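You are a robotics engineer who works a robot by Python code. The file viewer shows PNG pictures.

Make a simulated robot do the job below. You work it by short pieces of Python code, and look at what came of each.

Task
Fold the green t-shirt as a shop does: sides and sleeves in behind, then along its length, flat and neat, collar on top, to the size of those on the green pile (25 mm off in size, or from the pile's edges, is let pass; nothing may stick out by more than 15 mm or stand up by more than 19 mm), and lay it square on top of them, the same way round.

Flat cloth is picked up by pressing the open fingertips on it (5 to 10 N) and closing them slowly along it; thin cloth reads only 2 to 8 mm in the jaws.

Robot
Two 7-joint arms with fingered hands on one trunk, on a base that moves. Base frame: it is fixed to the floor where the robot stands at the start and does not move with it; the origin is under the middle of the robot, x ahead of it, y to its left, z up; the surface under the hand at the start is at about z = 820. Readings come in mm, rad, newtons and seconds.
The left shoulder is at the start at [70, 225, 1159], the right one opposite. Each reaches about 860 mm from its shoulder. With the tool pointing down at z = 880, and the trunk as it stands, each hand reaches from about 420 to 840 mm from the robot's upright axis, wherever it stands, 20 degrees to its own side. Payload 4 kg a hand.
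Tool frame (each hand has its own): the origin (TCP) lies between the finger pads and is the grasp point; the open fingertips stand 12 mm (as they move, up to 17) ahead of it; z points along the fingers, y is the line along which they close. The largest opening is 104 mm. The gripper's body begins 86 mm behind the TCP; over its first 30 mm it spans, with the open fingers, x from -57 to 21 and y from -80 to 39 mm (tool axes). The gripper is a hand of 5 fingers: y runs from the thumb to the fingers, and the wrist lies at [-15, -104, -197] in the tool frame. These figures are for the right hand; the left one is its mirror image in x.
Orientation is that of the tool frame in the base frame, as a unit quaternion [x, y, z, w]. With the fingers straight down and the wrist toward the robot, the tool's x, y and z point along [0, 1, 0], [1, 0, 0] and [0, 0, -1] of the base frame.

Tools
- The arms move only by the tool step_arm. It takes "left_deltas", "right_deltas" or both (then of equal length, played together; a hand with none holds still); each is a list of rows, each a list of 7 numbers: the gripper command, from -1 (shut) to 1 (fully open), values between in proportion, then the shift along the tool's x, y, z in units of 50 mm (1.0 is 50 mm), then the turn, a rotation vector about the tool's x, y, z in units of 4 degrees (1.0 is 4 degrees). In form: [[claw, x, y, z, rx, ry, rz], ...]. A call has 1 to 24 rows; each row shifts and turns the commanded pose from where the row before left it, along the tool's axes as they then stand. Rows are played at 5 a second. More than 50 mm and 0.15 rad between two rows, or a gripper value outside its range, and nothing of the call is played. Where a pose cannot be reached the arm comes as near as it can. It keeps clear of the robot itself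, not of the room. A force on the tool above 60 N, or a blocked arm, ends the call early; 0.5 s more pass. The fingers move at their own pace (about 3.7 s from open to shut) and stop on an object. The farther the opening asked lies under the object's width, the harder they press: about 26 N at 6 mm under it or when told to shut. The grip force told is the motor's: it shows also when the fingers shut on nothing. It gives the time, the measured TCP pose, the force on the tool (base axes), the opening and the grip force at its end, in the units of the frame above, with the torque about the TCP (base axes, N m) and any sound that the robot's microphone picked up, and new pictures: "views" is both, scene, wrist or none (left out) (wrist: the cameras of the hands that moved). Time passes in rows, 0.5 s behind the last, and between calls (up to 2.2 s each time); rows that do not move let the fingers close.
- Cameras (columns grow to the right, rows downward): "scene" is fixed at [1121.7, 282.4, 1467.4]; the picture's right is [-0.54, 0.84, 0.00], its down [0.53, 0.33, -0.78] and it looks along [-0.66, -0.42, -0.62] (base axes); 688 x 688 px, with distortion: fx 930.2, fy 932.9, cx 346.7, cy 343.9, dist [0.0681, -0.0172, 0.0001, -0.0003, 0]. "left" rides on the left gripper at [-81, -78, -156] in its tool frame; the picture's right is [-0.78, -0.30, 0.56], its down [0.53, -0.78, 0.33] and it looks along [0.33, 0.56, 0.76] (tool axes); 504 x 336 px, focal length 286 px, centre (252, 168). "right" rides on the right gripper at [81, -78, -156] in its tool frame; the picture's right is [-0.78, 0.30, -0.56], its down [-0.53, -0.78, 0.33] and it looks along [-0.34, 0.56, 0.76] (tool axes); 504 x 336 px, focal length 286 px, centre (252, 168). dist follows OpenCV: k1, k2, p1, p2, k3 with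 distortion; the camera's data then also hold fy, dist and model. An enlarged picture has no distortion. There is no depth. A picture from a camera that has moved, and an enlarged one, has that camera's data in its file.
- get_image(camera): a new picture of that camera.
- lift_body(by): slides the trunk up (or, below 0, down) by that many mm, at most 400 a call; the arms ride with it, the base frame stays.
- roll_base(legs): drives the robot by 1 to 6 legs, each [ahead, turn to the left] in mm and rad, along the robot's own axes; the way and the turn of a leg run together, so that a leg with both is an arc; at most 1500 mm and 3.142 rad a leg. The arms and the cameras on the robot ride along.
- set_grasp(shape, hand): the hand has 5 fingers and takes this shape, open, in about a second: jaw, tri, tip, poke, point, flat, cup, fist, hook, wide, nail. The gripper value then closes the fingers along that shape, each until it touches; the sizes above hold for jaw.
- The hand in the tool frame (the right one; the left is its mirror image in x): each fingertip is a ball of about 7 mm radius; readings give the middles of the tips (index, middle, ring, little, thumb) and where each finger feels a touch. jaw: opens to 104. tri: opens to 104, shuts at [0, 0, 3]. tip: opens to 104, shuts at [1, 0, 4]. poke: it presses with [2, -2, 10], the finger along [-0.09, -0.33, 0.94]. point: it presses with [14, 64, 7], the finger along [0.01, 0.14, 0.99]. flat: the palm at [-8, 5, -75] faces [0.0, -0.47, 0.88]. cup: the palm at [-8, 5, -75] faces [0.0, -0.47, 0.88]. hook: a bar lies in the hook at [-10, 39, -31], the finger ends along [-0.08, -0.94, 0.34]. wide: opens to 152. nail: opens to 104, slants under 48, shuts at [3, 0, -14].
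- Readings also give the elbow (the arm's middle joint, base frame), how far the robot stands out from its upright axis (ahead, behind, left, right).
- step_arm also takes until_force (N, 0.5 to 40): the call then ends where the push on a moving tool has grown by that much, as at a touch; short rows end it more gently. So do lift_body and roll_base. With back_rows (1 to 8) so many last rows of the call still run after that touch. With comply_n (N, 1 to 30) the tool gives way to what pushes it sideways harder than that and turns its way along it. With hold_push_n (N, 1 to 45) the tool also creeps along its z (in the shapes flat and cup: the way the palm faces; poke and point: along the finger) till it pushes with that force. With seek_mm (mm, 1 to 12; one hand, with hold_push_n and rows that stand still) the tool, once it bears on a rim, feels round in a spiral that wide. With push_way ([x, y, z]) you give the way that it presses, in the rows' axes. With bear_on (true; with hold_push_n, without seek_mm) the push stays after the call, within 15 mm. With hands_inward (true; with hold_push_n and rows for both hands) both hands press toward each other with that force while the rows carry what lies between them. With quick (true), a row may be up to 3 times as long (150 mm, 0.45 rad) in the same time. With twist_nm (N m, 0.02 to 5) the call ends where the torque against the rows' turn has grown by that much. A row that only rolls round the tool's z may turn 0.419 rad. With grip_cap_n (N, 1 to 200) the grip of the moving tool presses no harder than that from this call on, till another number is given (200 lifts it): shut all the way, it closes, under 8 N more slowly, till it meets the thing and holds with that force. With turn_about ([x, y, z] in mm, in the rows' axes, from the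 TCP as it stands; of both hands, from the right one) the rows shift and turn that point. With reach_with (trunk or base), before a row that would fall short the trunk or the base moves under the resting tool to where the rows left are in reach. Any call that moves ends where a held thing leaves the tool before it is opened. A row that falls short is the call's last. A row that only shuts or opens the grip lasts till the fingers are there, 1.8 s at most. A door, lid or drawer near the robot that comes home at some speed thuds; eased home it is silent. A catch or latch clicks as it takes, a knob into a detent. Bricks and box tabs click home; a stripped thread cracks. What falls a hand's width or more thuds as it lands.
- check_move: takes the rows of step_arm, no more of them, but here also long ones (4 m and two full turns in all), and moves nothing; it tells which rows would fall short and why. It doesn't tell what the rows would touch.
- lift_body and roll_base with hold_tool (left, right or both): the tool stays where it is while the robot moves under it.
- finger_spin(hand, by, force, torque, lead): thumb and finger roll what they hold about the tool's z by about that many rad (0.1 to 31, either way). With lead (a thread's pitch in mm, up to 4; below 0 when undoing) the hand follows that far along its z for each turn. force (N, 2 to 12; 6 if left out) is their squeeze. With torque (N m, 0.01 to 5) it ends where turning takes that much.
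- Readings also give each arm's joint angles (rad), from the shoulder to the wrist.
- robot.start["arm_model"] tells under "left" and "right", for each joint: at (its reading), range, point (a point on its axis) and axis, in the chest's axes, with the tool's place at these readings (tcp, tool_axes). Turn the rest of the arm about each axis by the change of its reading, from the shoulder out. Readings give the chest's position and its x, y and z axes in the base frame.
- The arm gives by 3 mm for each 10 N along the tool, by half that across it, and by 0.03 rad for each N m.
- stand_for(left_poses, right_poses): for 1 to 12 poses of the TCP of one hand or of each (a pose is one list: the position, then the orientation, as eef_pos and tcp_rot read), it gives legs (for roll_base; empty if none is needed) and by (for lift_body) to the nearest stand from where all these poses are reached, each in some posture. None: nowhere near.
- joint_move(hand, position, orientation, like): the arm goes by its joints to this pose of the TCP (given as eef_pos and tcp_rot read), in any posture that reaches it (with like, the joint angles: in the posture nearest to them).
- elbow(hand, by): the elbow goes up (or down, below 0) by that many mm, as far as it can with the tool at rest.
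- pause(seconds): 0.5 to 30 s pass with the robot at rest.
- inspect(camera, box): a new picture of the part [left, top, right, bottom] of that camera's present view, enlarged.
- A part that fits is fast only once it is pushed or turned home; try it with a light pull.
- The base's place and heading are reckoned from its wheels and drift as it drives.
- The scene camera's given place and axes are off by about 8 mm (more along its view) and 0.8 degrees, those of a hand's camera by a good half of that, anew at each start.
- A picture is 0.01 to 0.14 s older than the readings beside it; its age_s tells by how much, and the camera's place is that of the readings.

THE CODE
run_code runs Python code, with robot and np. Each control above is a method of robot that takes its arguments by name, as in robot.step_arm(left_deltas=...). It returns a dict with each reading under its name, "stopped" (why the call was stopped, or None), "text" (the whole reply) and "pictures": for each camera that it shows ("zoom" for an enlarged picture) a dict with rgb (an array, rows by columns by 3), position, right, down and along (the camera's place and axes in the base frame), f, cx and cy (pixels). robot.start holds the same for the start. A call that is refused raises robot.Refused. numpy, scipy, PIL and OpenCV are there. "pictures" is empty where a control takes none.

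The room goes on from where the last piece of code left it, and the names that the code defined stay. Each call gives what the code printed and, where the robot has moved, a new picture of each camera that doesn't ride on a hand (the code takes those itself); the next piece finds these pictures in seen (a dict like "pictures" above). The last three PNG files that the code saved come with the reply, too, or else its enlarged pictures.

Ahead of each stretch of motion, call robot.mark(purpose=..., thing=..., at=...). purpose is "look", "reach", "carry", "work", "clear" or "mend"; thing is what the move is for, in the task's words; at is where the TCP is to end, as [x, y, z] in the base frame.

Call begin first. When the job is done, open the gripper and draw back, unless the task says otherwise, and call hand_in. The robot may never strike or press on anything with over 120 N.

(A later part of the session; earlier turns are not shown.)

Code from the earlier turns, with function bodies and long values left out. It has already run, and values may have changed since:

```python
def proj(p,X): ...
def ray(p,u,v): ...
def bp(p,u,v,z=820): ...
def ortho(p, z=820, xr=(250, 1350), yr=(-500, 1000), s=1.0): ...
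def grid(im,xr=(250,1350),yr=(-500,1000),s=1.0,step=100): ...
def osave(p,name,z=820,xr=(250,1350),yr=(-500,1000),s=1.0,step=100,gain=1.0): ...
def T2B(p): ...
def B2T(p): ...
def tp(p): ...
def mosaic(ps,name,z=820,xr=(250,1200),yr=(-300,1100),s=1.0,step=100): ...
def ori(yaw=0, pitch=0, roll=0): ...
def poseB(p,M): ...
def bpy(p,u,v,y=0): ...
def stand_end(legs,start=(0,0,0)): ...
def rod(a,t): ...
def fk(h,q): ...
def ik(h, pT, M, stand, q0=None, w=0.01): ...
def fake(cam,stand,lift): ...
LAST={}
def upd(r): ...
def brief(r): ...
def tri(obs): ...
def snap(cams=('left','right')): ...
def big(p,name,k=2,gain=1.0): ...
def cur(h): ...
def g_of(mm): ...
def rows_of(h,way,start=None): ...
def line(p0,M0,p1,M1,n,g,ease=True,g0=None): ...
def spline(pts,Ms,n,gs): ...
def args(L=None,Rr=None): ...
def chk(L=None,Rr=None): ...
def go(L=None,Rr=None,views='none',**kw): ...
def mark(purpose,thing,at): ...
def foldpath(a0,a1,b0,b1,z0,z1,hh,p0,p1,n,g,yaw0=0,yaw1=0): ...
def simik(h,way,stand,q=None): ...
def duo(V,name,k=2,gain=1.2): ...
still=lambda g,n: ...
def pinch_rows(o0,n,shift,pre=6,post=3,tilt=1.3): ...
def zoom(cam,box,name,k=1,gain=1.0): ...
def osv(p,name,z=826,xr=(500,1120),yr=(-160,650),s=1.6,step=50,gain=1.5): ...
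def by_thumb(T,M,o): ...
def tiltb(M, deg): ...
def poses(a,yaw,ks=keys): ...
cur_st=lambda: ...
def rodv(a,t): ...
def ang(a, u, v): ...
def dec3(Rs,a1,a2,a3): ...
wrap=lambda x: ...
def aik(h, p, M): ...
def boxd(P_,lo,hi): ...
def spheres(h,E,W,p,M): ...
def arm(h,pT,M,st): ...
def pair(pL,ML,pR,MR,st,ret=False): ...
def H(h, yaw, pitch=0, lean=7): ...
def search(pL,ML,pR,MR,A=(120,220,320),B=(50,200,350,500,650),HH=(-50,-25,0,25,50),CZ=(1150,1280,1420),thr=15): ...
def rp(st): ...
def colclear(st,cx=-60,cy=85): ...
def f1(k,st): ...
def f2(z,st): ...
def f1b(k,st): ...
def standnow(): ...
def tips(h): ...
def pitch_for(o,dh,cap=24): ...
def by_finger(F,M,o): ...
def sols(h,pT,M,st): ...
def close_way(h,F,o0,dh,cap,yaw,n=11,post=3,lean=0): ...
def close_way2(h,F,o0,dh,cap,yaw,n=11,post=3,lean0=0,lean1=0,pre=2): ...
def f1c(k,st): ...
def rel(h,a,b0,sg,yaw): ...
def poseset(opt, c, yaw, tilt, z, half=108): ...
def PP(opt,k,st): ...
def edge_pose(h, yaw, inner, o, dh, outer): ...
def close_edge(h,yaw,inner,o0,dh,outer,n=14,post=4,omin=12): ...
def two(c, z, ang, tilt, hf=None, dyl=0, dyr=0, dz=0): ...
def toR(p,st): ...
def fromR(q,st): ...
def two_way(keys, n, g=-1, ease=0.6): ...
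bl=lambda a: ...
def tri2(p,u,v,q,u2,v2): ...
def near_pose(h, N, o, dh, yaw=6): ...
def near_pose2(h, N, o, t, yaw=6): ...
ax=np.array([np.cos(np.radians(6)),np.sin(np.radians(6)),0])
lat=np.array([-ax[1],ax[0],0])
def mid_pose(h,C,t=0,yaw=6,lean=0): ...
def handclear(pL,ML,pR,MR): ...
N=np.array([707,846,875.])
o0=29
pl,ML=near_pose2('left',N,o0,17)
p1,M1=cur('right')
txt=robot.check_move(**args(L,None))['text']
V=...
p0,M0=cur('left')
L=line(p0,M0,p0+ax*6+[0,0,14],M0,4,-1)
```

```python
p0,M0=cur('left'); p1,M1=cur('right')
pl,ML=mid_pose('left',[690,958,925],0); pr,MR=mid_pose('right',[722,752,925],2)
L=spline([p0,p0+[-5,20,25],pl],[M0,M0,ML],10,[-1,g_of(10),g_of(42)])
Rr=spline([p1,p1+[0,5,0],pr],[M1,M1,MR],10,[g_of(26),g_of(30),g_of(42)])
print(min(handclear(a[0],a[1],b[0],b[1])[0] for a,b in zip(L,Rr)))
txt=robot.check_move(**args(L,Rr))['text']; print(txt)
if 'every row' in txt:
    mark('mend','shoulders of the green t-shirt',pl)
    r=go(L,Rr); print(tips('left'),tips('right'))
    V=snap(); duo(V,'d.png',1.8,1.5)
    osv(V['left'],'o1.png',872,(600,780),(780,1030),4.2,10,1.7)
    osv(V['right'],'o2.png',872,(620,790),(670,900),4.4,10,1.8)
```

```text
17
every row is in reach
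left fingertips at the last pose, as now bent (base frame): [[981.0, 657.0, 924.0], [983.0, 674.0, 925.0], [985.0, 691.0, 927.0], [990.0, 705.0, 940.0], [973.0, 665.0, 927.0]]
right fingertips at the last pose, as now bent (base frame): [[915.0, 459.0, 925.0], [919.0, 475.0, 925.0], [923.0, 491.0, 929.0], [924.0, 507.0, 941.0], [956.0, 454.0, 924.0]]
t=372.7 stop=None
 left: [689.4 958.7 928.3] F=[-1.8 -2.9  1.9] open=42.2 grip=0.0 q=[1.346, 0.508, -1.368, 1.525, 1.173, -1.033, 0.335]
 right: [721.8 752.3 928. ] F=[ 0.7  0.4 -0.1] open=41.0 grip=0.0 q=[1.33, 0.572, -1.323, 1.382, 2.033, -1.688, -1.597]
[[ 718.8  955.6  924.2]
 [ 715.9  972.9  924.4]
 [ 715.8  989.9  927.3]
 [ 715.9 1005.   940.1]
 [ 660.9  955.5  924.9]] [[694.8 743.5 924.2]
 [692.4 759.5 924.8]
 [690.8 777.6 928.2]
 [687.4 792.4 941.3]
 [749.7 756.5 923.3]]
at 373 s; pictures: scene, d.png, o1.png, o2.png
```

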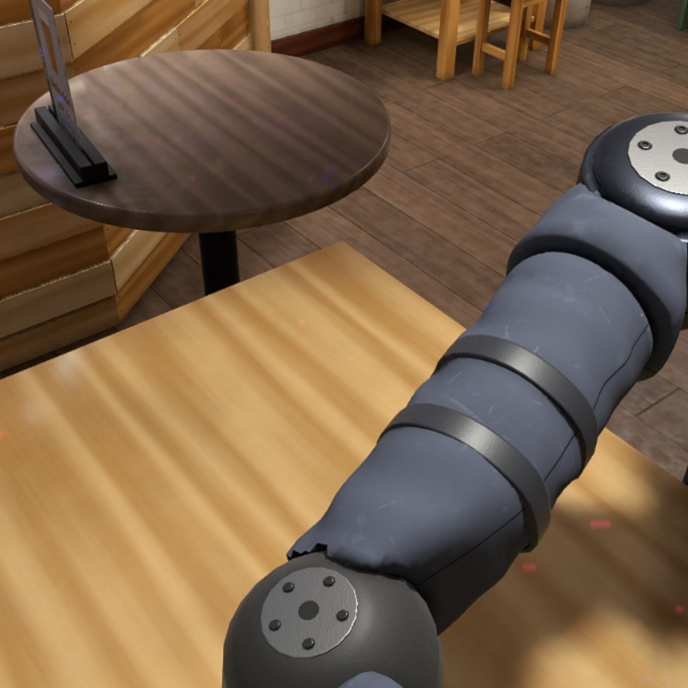

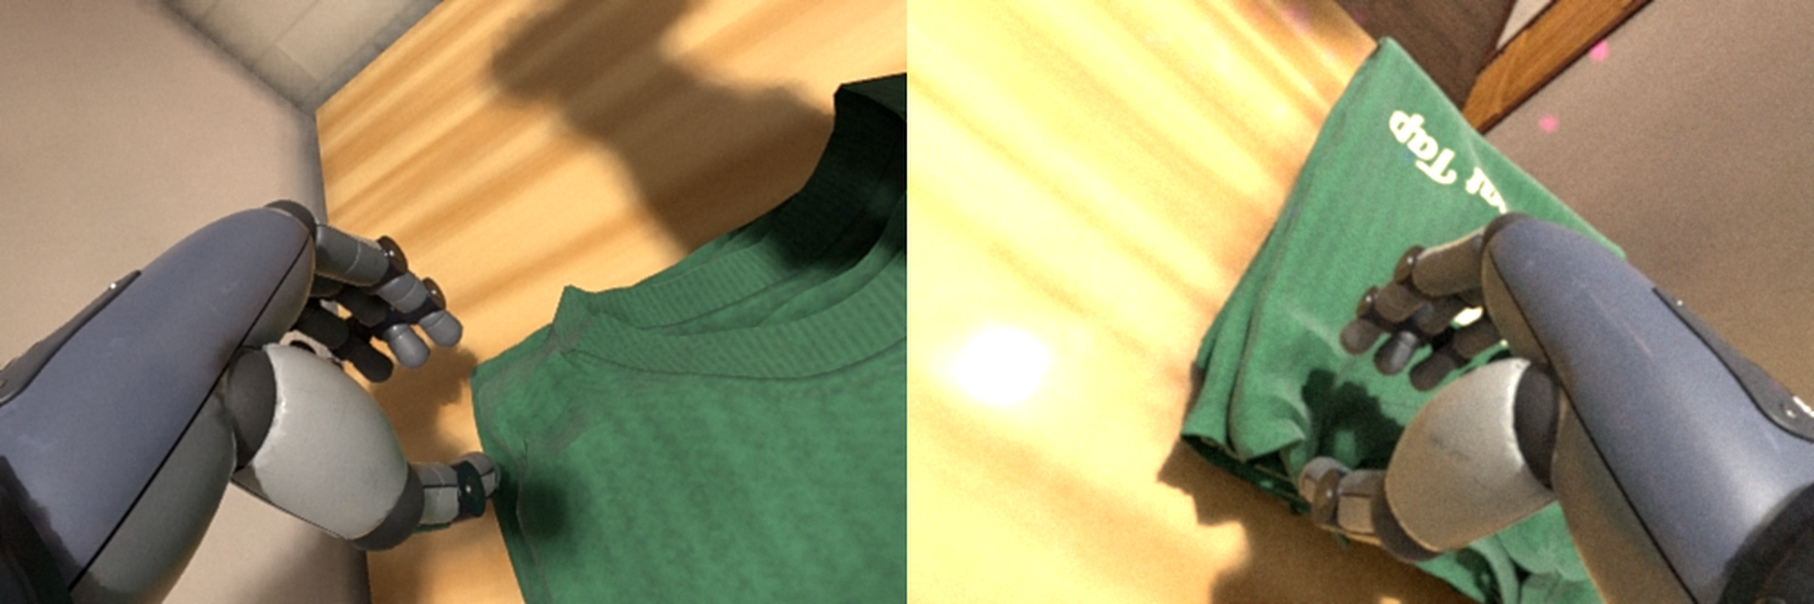

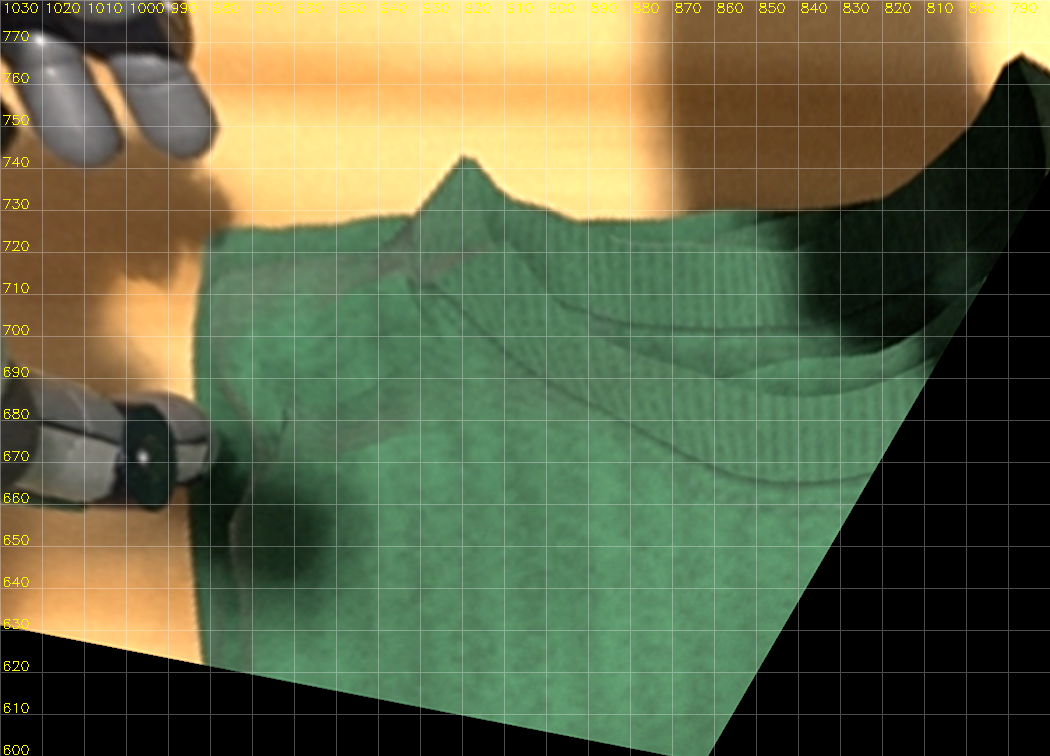

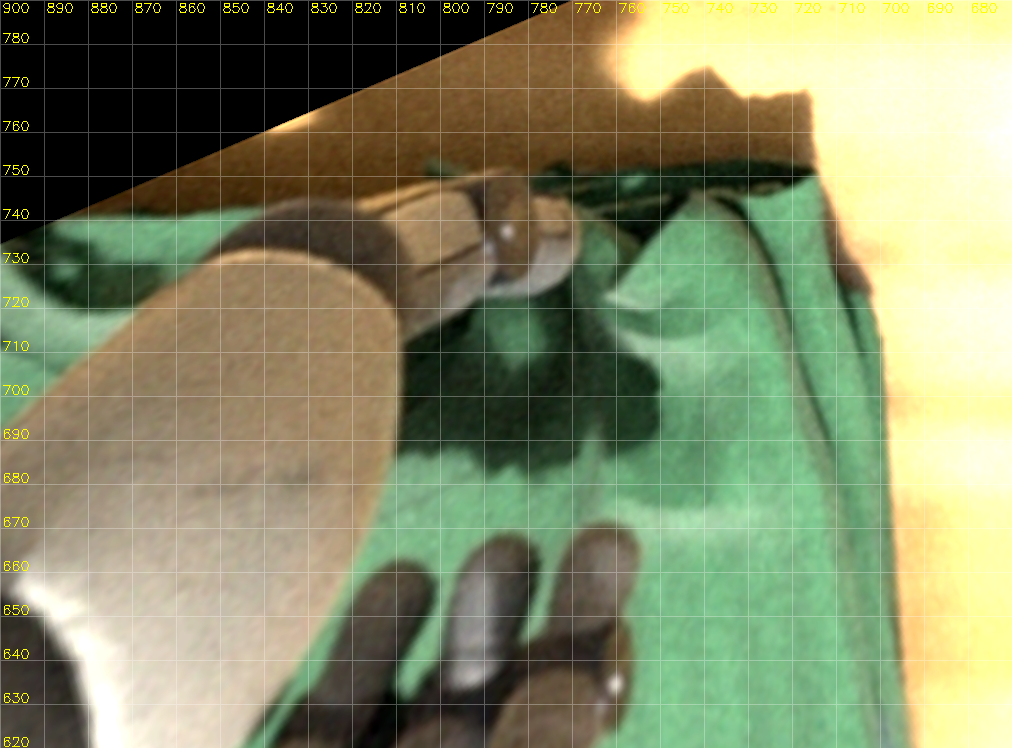

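```python
p0,M0=cur('left'); p1,M1=cur('right')
NL=np.array([668,950,876.]); NR=np.array([690,768,876.])
pl,ML=near_pose2('left',NL,23,-1); pr,MR=near_pose2('right',NR,24,2)
L=line(p0,M0,pl,ML,7,g_of(23),g0=g_of(42)); Rr=line(p1,M1,pr,MR,7,g_of(24),g0=g_of(42))
print(min(handclear(a[0],a[1],b[0],b[1])[0] for a,b in zip(L,Rr)))
txt=robot.check_move(**args(L,Rr))['text']; print(txt)
if 'every row' in txt:
    mark('work','shoulders of the green t-shirt, smoothed',pl)
    r=go(L,Rr)
    L=[(pl,ML,g_of(23))]*9; Rr=[(pr,MR,g_of(24))]*9
    for i in range(1,11):
        f=i/10
        L.append((*near_pose2('left',NL+lat*7*f,23+10*f,-1),g_of(23+10*f))); Rr.append((*near_pose2('right',NR-lat*20*f,24+6*f,2),g_of(24+6*f)))
    r=go(L,Rr,hold_push_n=4); print(tips('left'),tips('right'),[(k,r[k]) for k in r if 'reach' in k or 'short' in k or 'stopped in' in k])
    V=snap(); duo(V,'d.png',1.8,1.5)
    osv(V['left'],'o1.png',866,(600,780),(760,1010),4.2,10,1.7)
    osv(V['right'],'o2.png',866,(620,790),(670,900),4.4,10,1.8)
```

```text
74
every row is in reach
left fingertips at the last pose, as now bent (base frame): [[997.0, 646.0, 876.0], [1002.0, 663.0, 876.0], [1007.0, 679.0, 880.0], [1012.0, 693.0, 892.0], [944.0, 666.0, 876.0]]
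right fingertips at the last pose, as now bent (base frame): [[901.0, 482.0, 876.0], [905.0, 498.0, 876.0], [910.0, 515.0, 880.0], [912.0, 529.0, 892.0], [958.0, 474.0, 875.0]]
t=374.6 stop=None
 left: [687.4 951.4 879.6] F=[-2.1 -0.   1.8] open=22.7 grip=9.4 q=[1.257, 0.51, -1.396, 1.536, 1.07, -0.949, 0.37]
 right: [708.9 769.6 879.4] F=[0.9 0.4 1.5] open=22.6 grip=6.4 q=[1.272, 0.508, -1.368, 1.314, 1.984, -1.616, -1.648]
t=379.2 stop=None
 left: [692.4 958.8 879.5] F=[-1.9 -2.3  4.3] open=34.0 grip=0.1 q=[1.26, 0.497, -1.389, 1.492, 1.1, -0.939, 0.323]
 right: [714.5 751.2 878.1] F=[1.  3.3 3.3] open=29.7 grip=0.1 q=[1.253, 0.571, -1.354, 1.377, 1.986, -1.607, -1.644]
[[ 715.8  954.5  875.9]
 [ 714.3  972.4  876. ]
 [ 713.8  989.1  880. ]
 [ 713.9 1002.4  892. ]
 [ 666.2  955.3  876. ]] [[692.5 743.4 875.2]
 [690.3 759.8 876.3]
 [689.7 776.4 879.4]
 [686.5 791.8 891.4]
 [737.  753.  873.9]] []
at 379 s; pictures: scene, d.png, o1.png, o2.png
```

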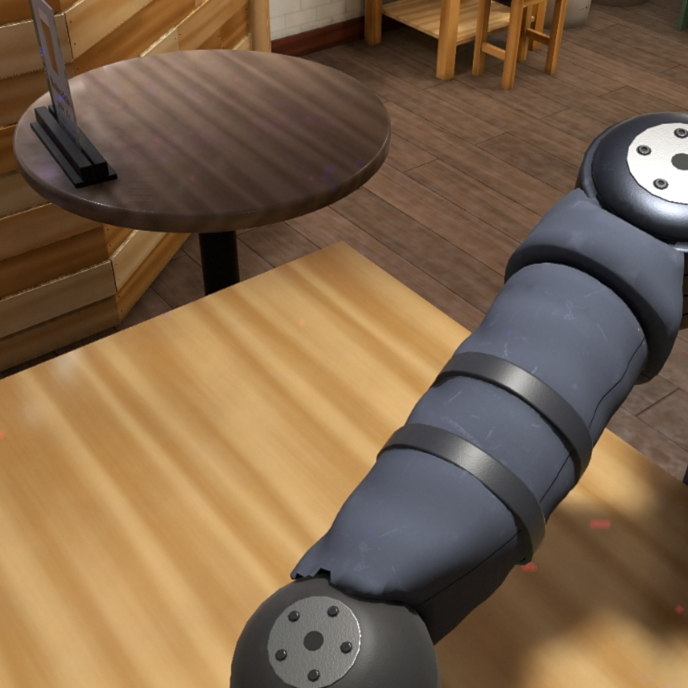

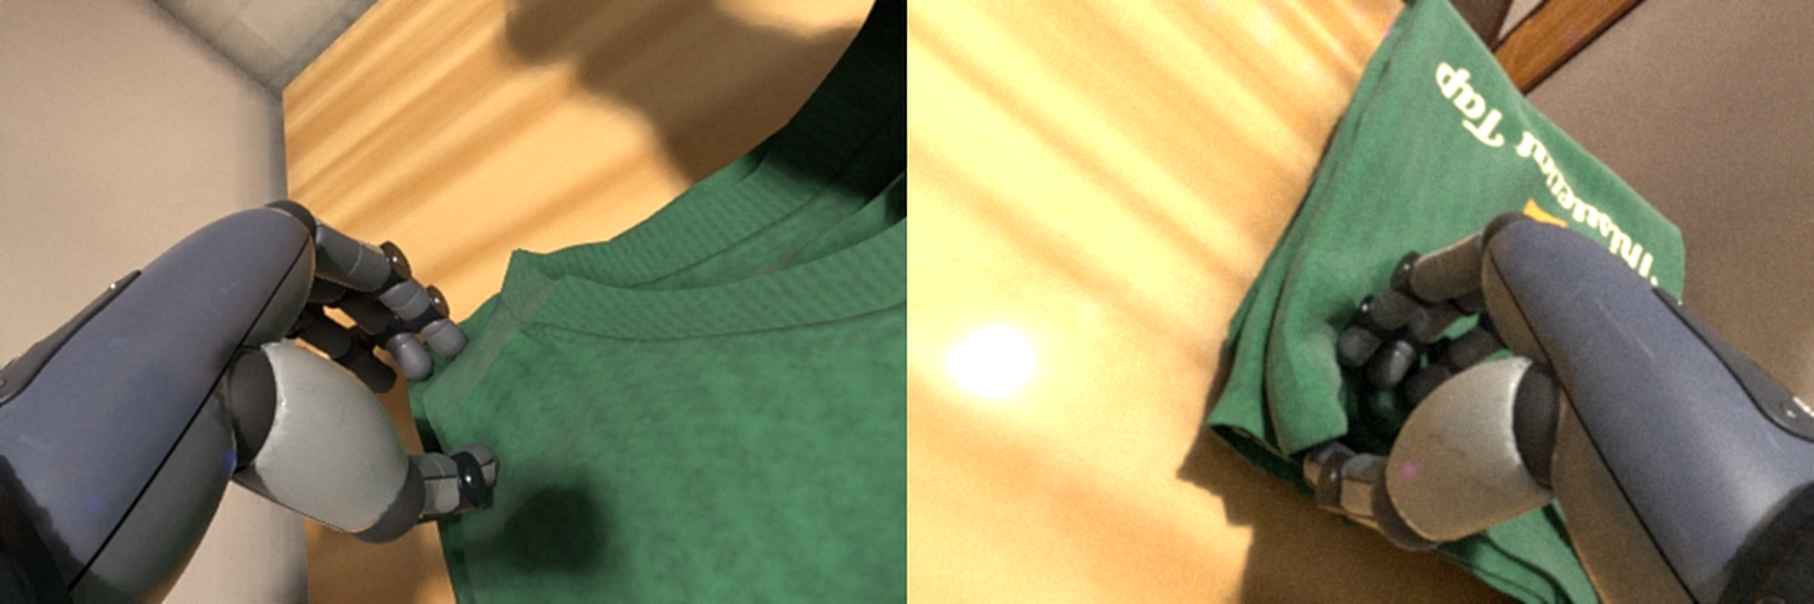

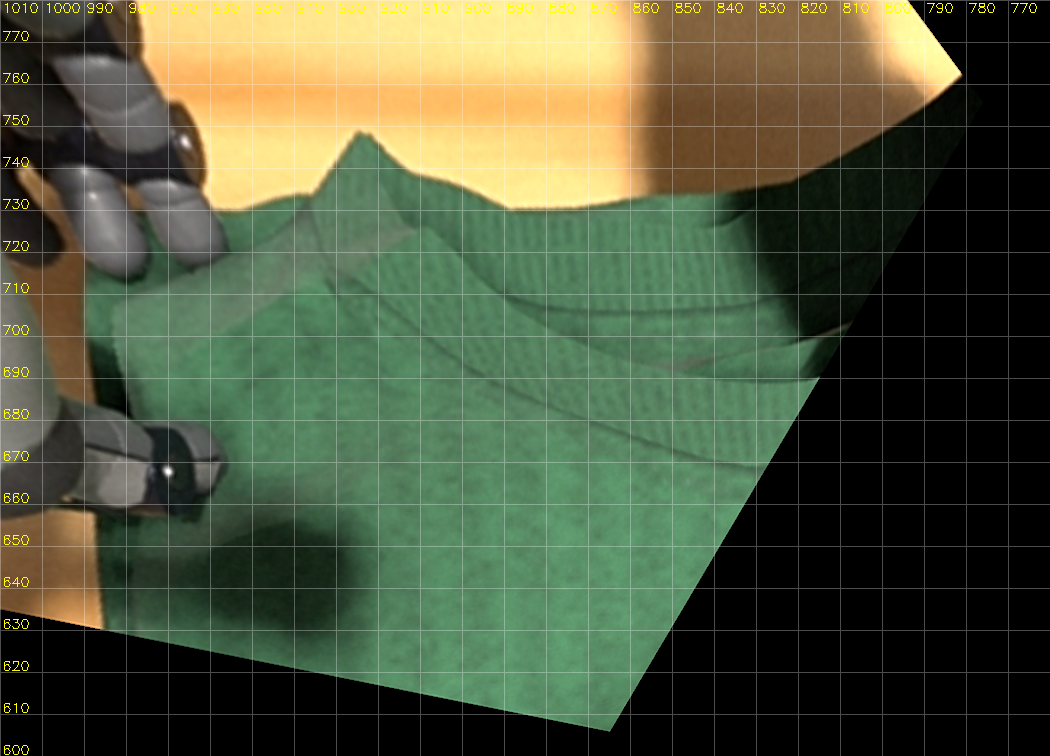

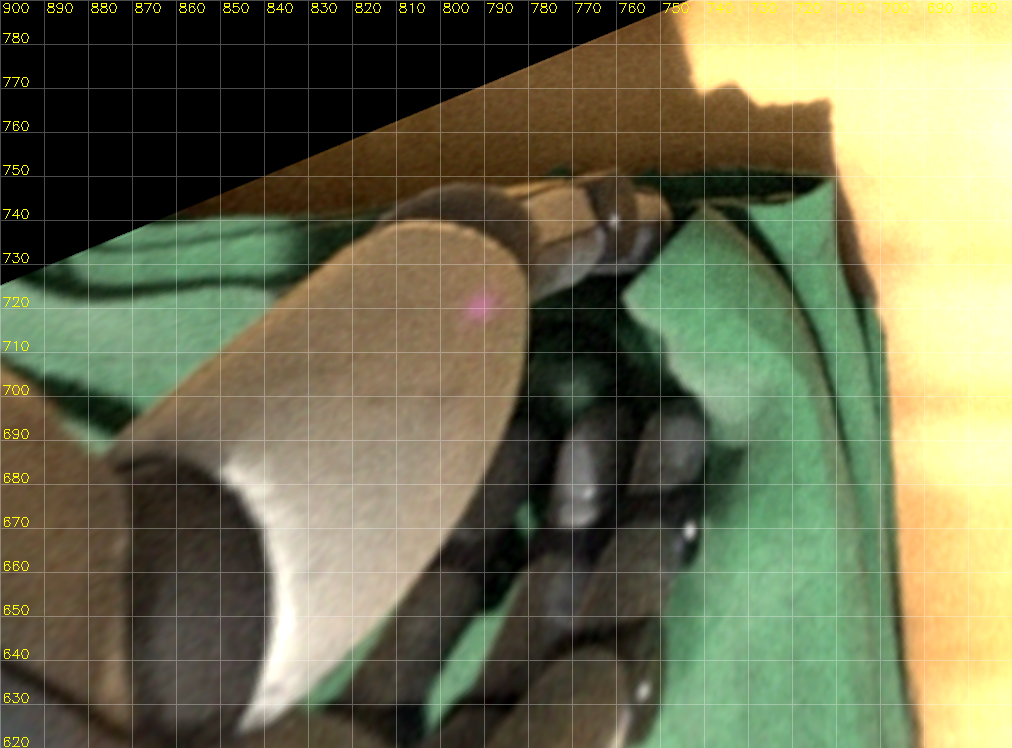

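```python
tl=tips('left'); tr=tips('right')
NL=tl[4].copy(); NR=np.array([692.0,749.0,875.6])
def tilt_for(h,o,dh):
    s=o+15.5; dz=np.interp(s,[16,25,35,55],[2.0,1.6,1.2,0.9])
    return float(np.degrees(np.arcsin(np.clip(((dh-dz) if h=='left' else (dh+dz))/s,-.35,.35))))
print(np.round(near_pose2('left',NL,34,-1)[0]-cur('left')[0],1),np.round(near_pose2('right',NR,30,2)[0]-cur('right')[0],1))
L=[];Rr=[]
for oL_,dL,oR_,dR in [(38,0,32,1.5),(42,0.5,34,2),(45,2,35,3),(45,4.5,35,4),(45,5,35,4)]:
    L.append((*near_pose2('left',NL,oL_,tilt_for('left',oL_,dL)),g_of(oL_))); Rr.append((*near_pose2('right',NR,oR_,tilt_for('right',oR_,dR)),g_of(oR_)))
n=12
for i in range(1,n+1):
    a=45*(1-i/n); b=35*(1-i/n); d=np.interp(i,[0,5,n],[5,4.5,3])
    L.append((*near_pose2('left',NL,max(a,5),tilt_for('left',max(a,5),d)),g_of(a))); Rr.append((*near_pose2('right',NR,max(b,5),tilt_for('right',max(b,5),min(d,4))),g_of(b)))
L+=[(L[-1][0],L[-1][1],-1.)]*3; Rr+=[(Rr[-1][0],Rr[-1][1],-1.)]*3
txt=robot.check_move(**args(L,Rr))['text']; print(txt)
if 'every row' in txt:
    mark('mend','shoulders of the green t-shirt',L[-1][0])
    r=go(L,Rr,hold_push_n=4); print(tips('left'),tips('right'),r['left_fingertips'],r['right_fingertips'],[(k,r[k]) for k in r if 'reach' in k or 'short' in k or 'stopped in' in k])
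    V=snap(); duo(V,'d.png',1.8,1.5)
    zl=zoom('left',[190,120,420,310],'z1.png',2,1.7)
    zr=zoom('right',[150,150,400,336],'z2.png',2,1.9)
```

```text
[-1.4 -0.8 -0.2] [-0.2  0.2  0.1]
every row is in reach
left fingertips at the last pose, as now bent (base frame): [[983.0, 657.0, 871.0], [987.0, 673.0, 871.0], [993.0, 690.0, 875.0], [999.0, 702.0, 887.0], [937.0, 673.0, 875.0]]
right fingertips at the last pose, as now bent (base frame): [[893.0, 464.0, 876.0], [897.0, 480.0, 876.0], [903.0, 496.0, 879.0], [906.0, 511.0, 892.0], [938.0, 459.0, 866.0]]
t=383.6 stop=None
 left: [677.4 956.8 875.9] F=[1.9 0.8 5. ] open=7.3 grip=11.9 q=[1.271, 0.499, -1.395, 1.499, 1.129, -1.016, 0.321]
 right: [703.  749.3 877.4] F=[3.4 2.9 3.2] open=14.4 grip=12.0 q=[1.194, 0.536, -1.304, 1.253, 2.112, -1.688, -1.721]
[[ 687.5  951.2  871. ]
 [ 684.4  968.1  872.2]
 [ 678.2  985.1  875. ]
 [ 680.3 1000.4  887.6]
 [ 673.   956.2  875.4]] [[691.9 742.5 877.5]
 [688.  759.2 877. ]
 [690.8 776.3 879.1]
 [689.2 791.1 891.6]
 [709.1 750.4 875.7]] [[-6.6, 9.7, 4.3], [10.5, 8.3, 3.2], [28.1, 3.8, 0.7], [43.1, 6.8, -12.0], [-0.1, -4.4, 0.8]] [[5.6, 11.5, 2.6], [-11.4, 13.4, 3.6], [-28.1, 9.5, 0.5], [-43.0, 12.4, -11.6], [-0.4, -6.4, 0.2]] []
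at 388 s; pictures: scene, d.png, z1.png, z2.png
```

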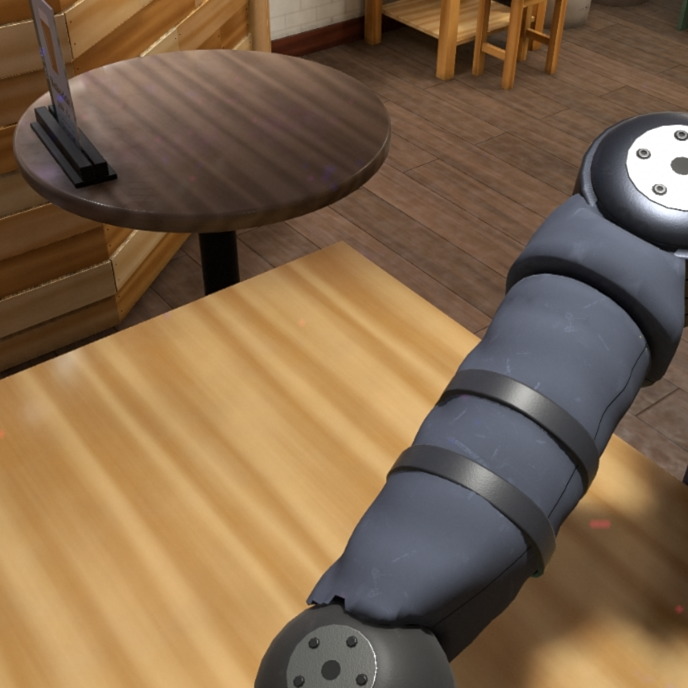

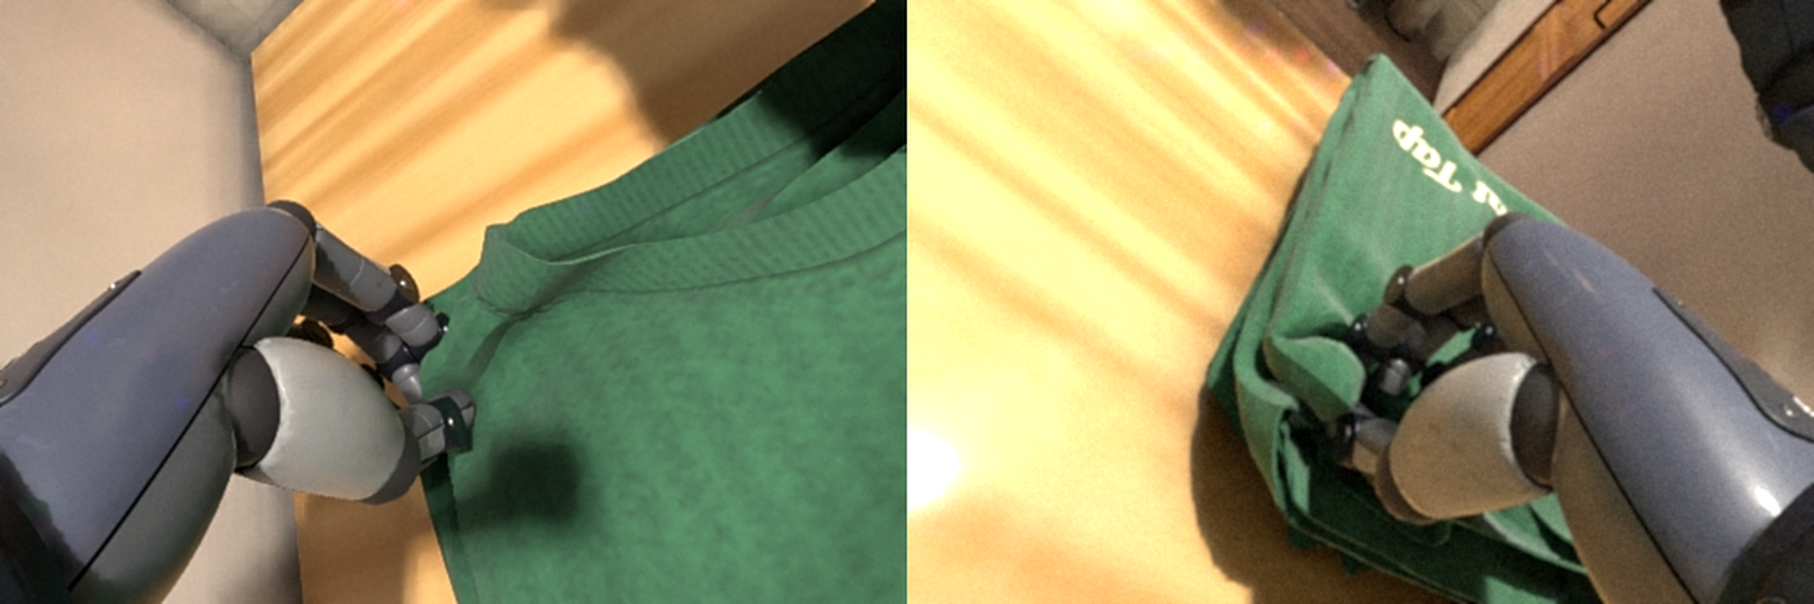

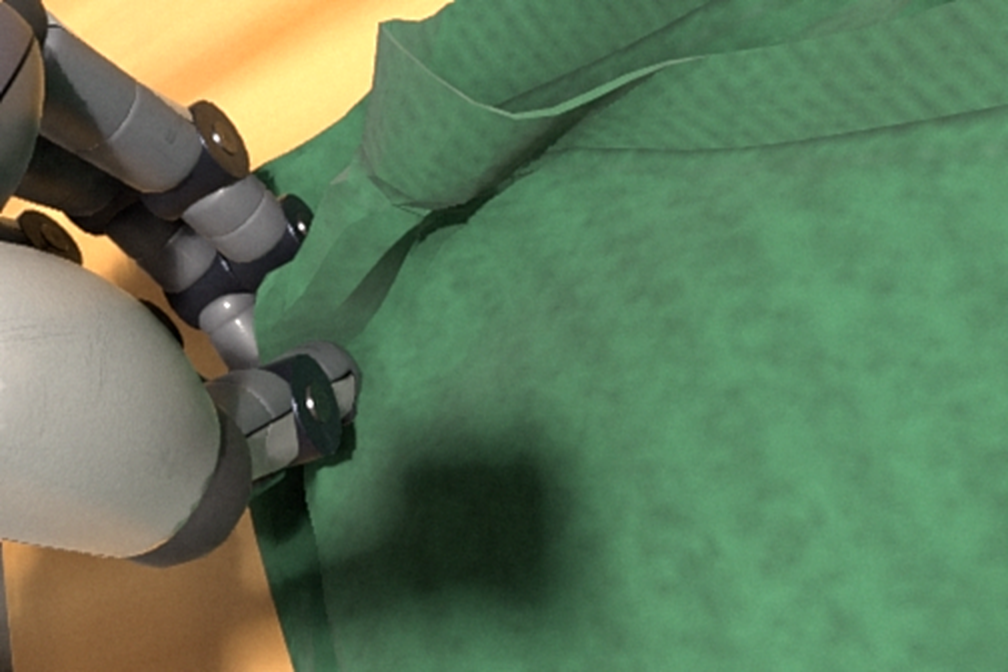

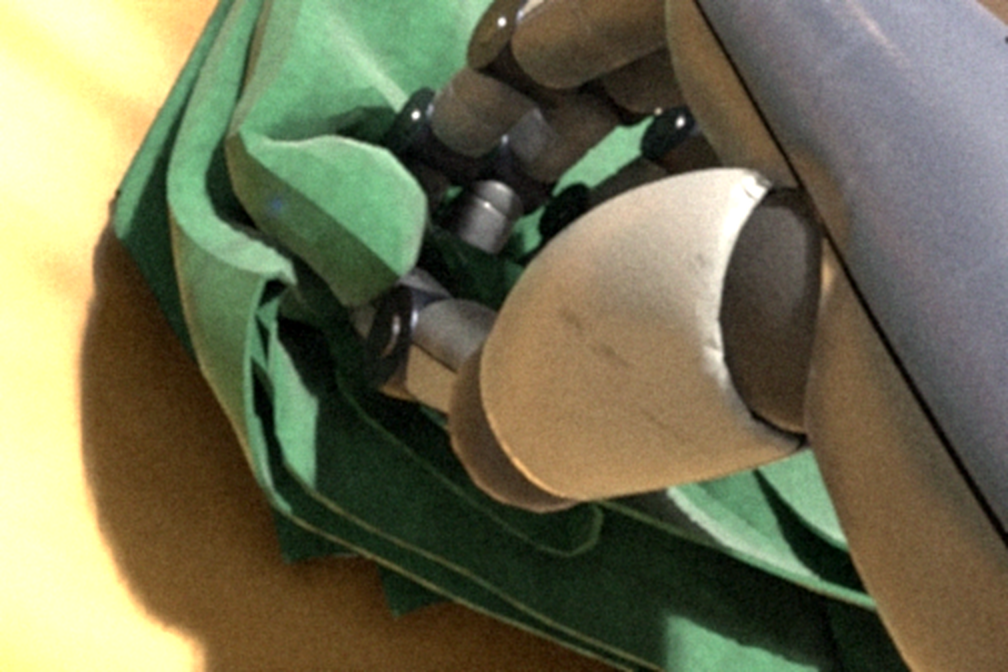

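```python
p0,M0=cur('left'); p1,M1=cur('right')
L=spline([p0,p0+ax*3+[0,0,9],p0+ax*12+[0,0,15]],[M0,M0,M0],5,-1)
Rr=spline([p1,p1+ax*3+[0,0,9],p1+ax*12-lat*3+[0,0,15]],[M1,M1,M1],5,-1)
txt=robot.check_move(**args(L,Rr))['text']; print(txt)
if 'every row' in txt:
    mark('mend','shoulders of the green t-shirt',L[-1][0])
    r=go(L,Rr); print(r['left_fingertips'],r['right_fingertips'])
    V=snap(); duo(V,'d.png',1.8,1.5)
    zr=zoom('right',[150,150,400,336],'z2.png',2,2.3)
    osv(V['left'],'o1.png',868,(600,780),(760,1010),4.2,10,1.7)
```

```text
every row is in reach
left fingertips at the last pose, as now bent (base frame): [[982.0, 658.0, 884.0], [983.0, 674.0, 885.0], [984.0, 692.0, 887.0], [990.0, 705.0, 900.0], [969.0, 667.0, 888.0]]
right fingertips at the last pose, as now bent (base frame): [[914.0, 455.0, 890.0], [917.0, 472.0, 891.0], [925.0, 488.0, 892.0], [931.0, 502.0, 905.0], [934.0, 457.0, 889.0]]
t=392.2 stop=None
 left: [687.5 958.6 888.3] F=[-2.6  0.8  0.5] open=4.0 grip=12.6 q=[1.293, 0.469, -1.382, 1.461, 1.152, -1.04, 0.304]
 right: [714.7 748.3 890.8] F=[1.2 1.6 0.2] open=12.9 grip=11.6 q=[1.215, 0.541, -1.29, 1.23, 2.121, -1.728, -1.724]
[[-6.2, 9.9, 4.4], [11.4, 6.3, 3.3], [28.0, 2.4, 1.1], [42.6, 5.2, -11.7], [0.0, -4.6, 0.9]] [[5.6, 11.5, 2.6], [-11.0, 13.7, 4.1], [-28.1, 9.5, 0.5], [-43.0, 11.3, -11.7], [-0.1, -4.6, -0.3]]
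at 393 s; pictures: scene, d.png, z2.png, o1.png
```

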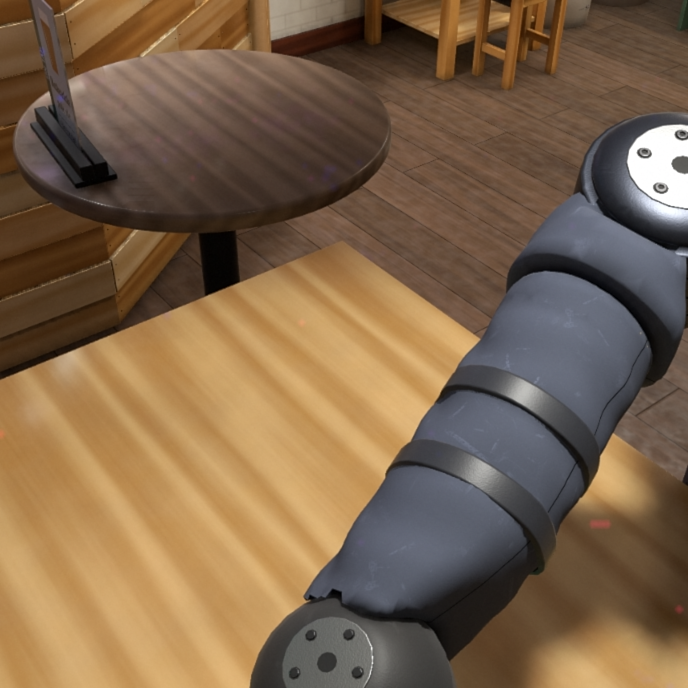

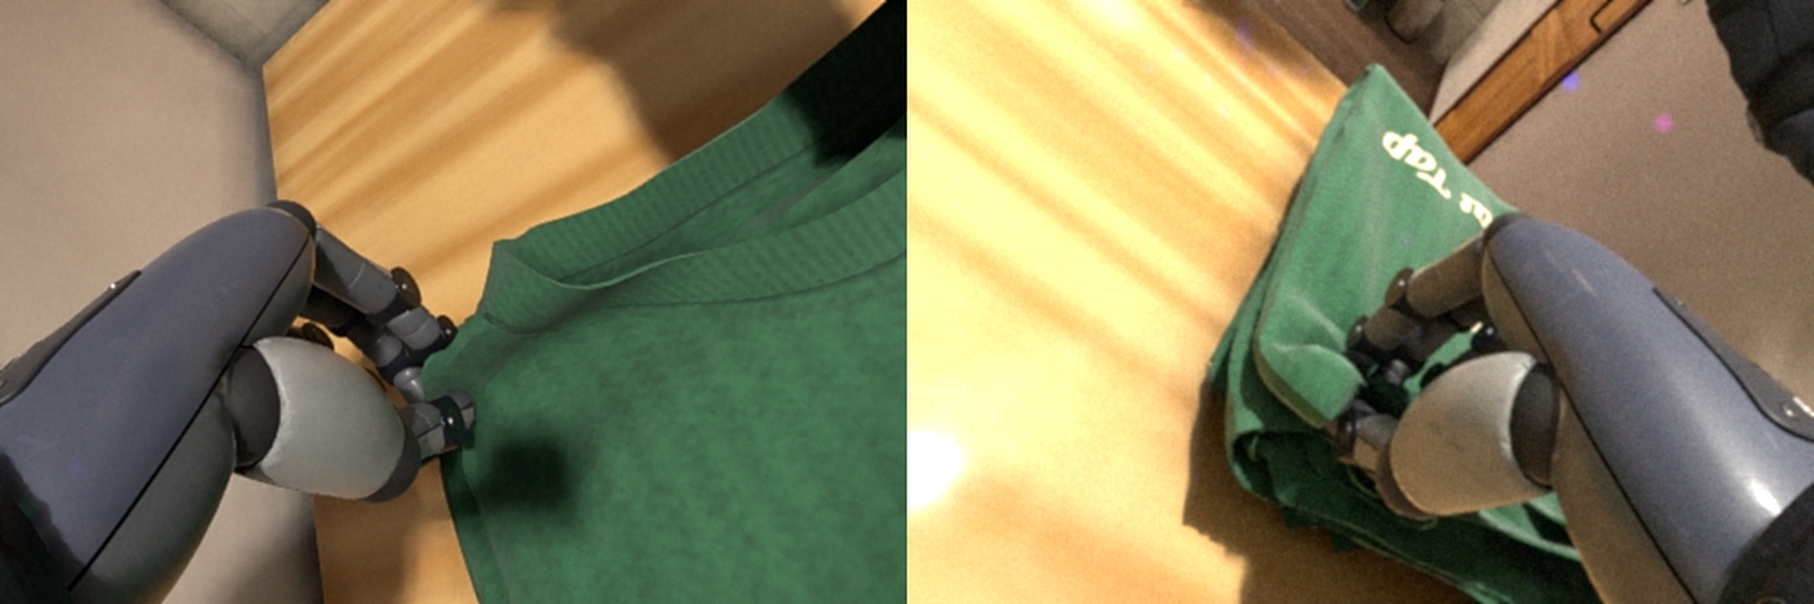

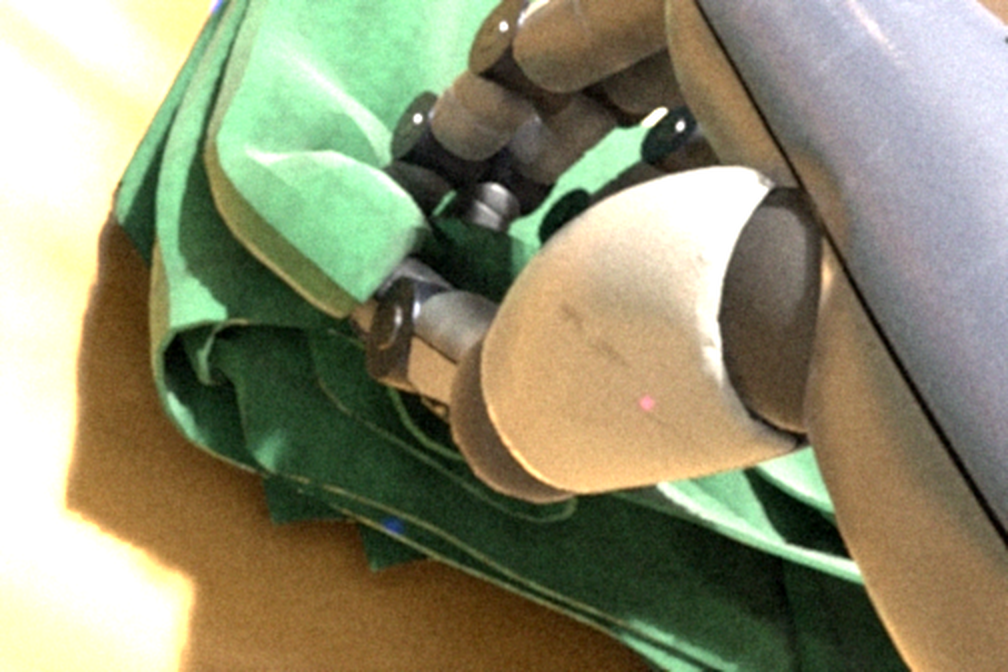

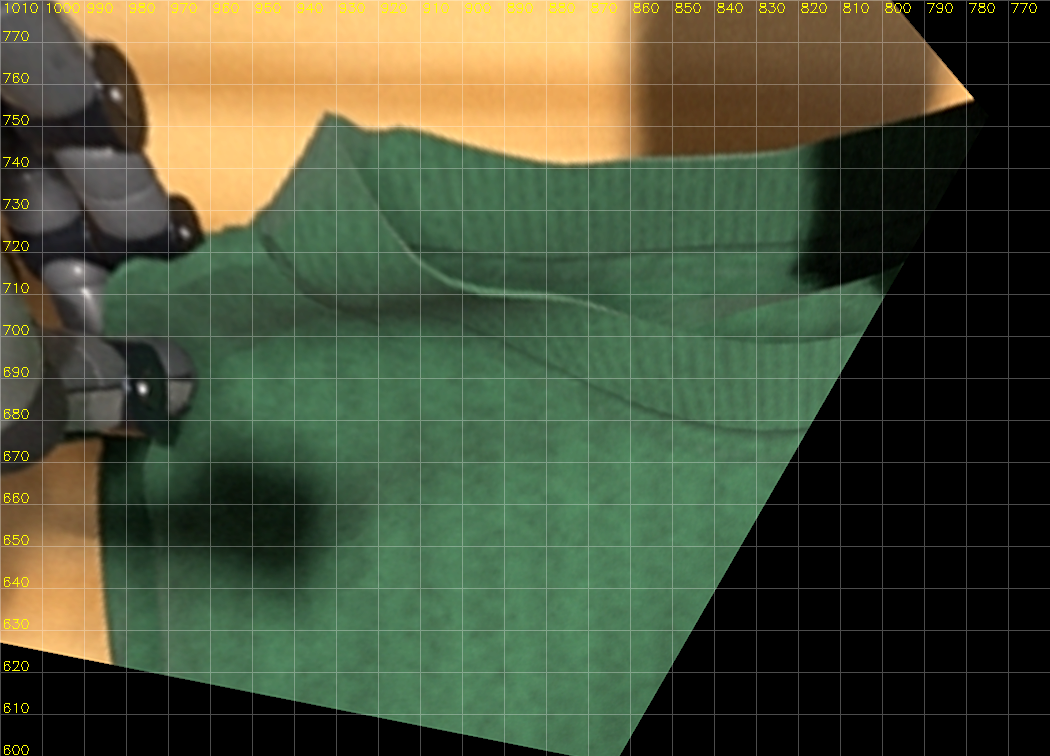

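```python
import inspect as _i
V0=snap()
duo(V0,'v0.png',k=1.9,gain=1.2)
print(cur('left')[0],cur('right')[0]); print(tips('left')); print(tips('right'))
print(np.round(cur('left')[1],2)); print(np.round(cur('right')[1],2))
osv(V0['left'],'ol.png',z=872,xr=(560,820),yr=(660,1040),s=2.5,step=20,gain=1.3)
osv(V0['right'],'or.png',z=872,xr=(560,820),yr=(660,1040),s=2.5,step=20,gain=1.3)
for h in ('left','right'): print(h, B2T(V0[h]['position']), LAST[h+'_opening'], LAST[h+'_joint angles'], B2T(LAST[h+'_wrist_force']))
```

```text
[687.48 958.65 888.3 ] [714.68 748.26 890.8 ]
[[ 697.7  953.5  883.3]
 [ 692.3  970.6  884.6]
 [ 686.8  986.7  887.1]
 [ 688.8 1001.6  899.7]
 [ 682.9  958.2  887.7]]
[[703.5 741.5 890.9]
 [699.3 757.7 890. ]
 [702.5 775.2 892.5]
 [702.  790.2 904.8]
 [719.2 748.8 890. ]]
[[-0.11  0.99 -0.06]
 [ 0.99  0.11 -0.01]
 [ 0.   -0.06 -1.  ]]
[[ 0.1  -0.97 -0.23]
 [-0.99 -0.1  -0.02]
 [ 0.    0.23 -0.97]]
left [ 628.92  871.03 1049.3 ] 4.0 [1.293, 0.469, -1.382, 1.461, 1.152, -1.04, 0.304] [-2.65  0.85  0.5 ]
right [ 834.82  678.97 1025.  ] 12.9 [1.215, 0.541, -1.29, 1.23, 2.121, -1.728, -1.724] [1.22 1.62 0.2 ]
at 393 s; pictures: v0.png, ol.png, or.png
```

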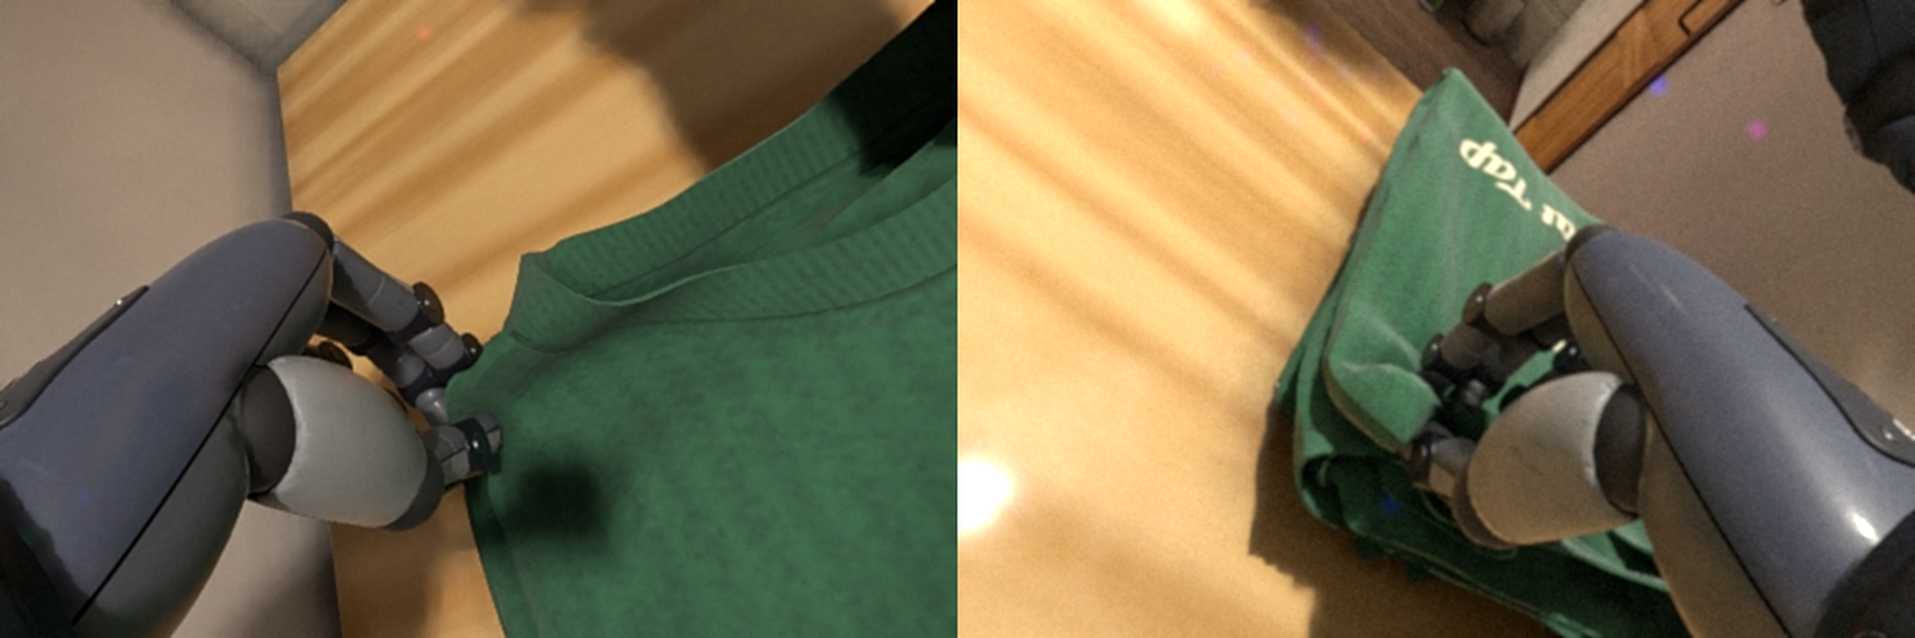

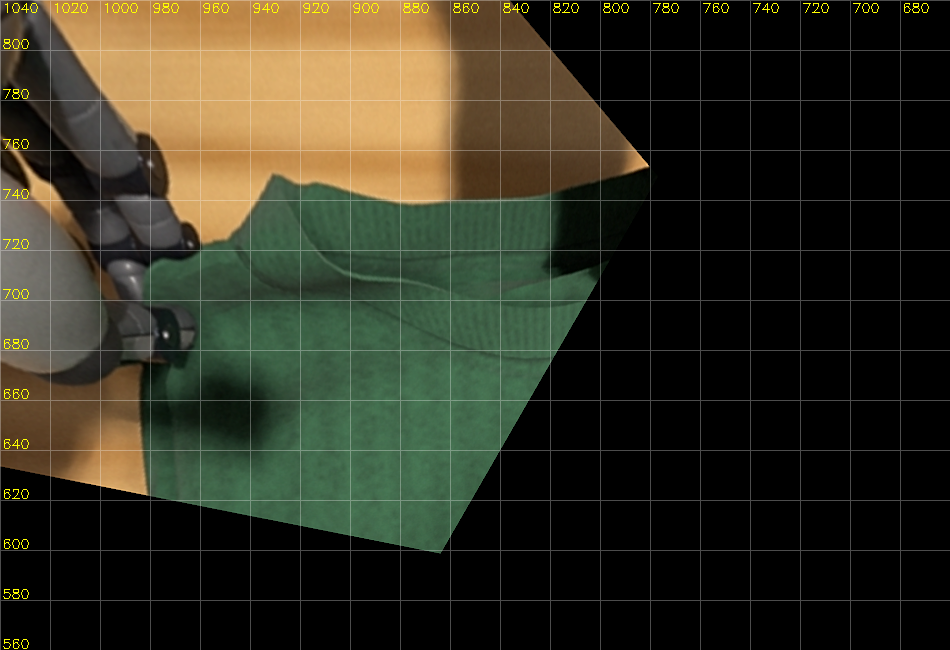

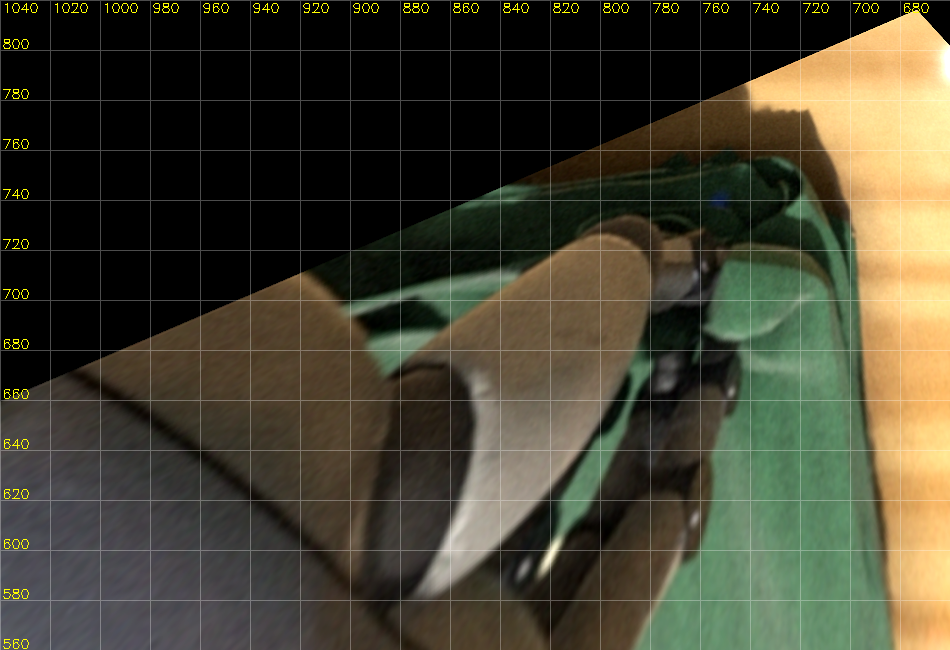

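```python
z1=zoom('right',[140,150,330,320],'z1.png',k=2,gain=2.0)
print(z1['rgb'].shape)
z2=zoom('right',[150,20,350,200],'z2.png',k=2,gain=1.1)
```

```text
(336, 504, 3)
at 393 s; pictures: z1.png, z2.png
```

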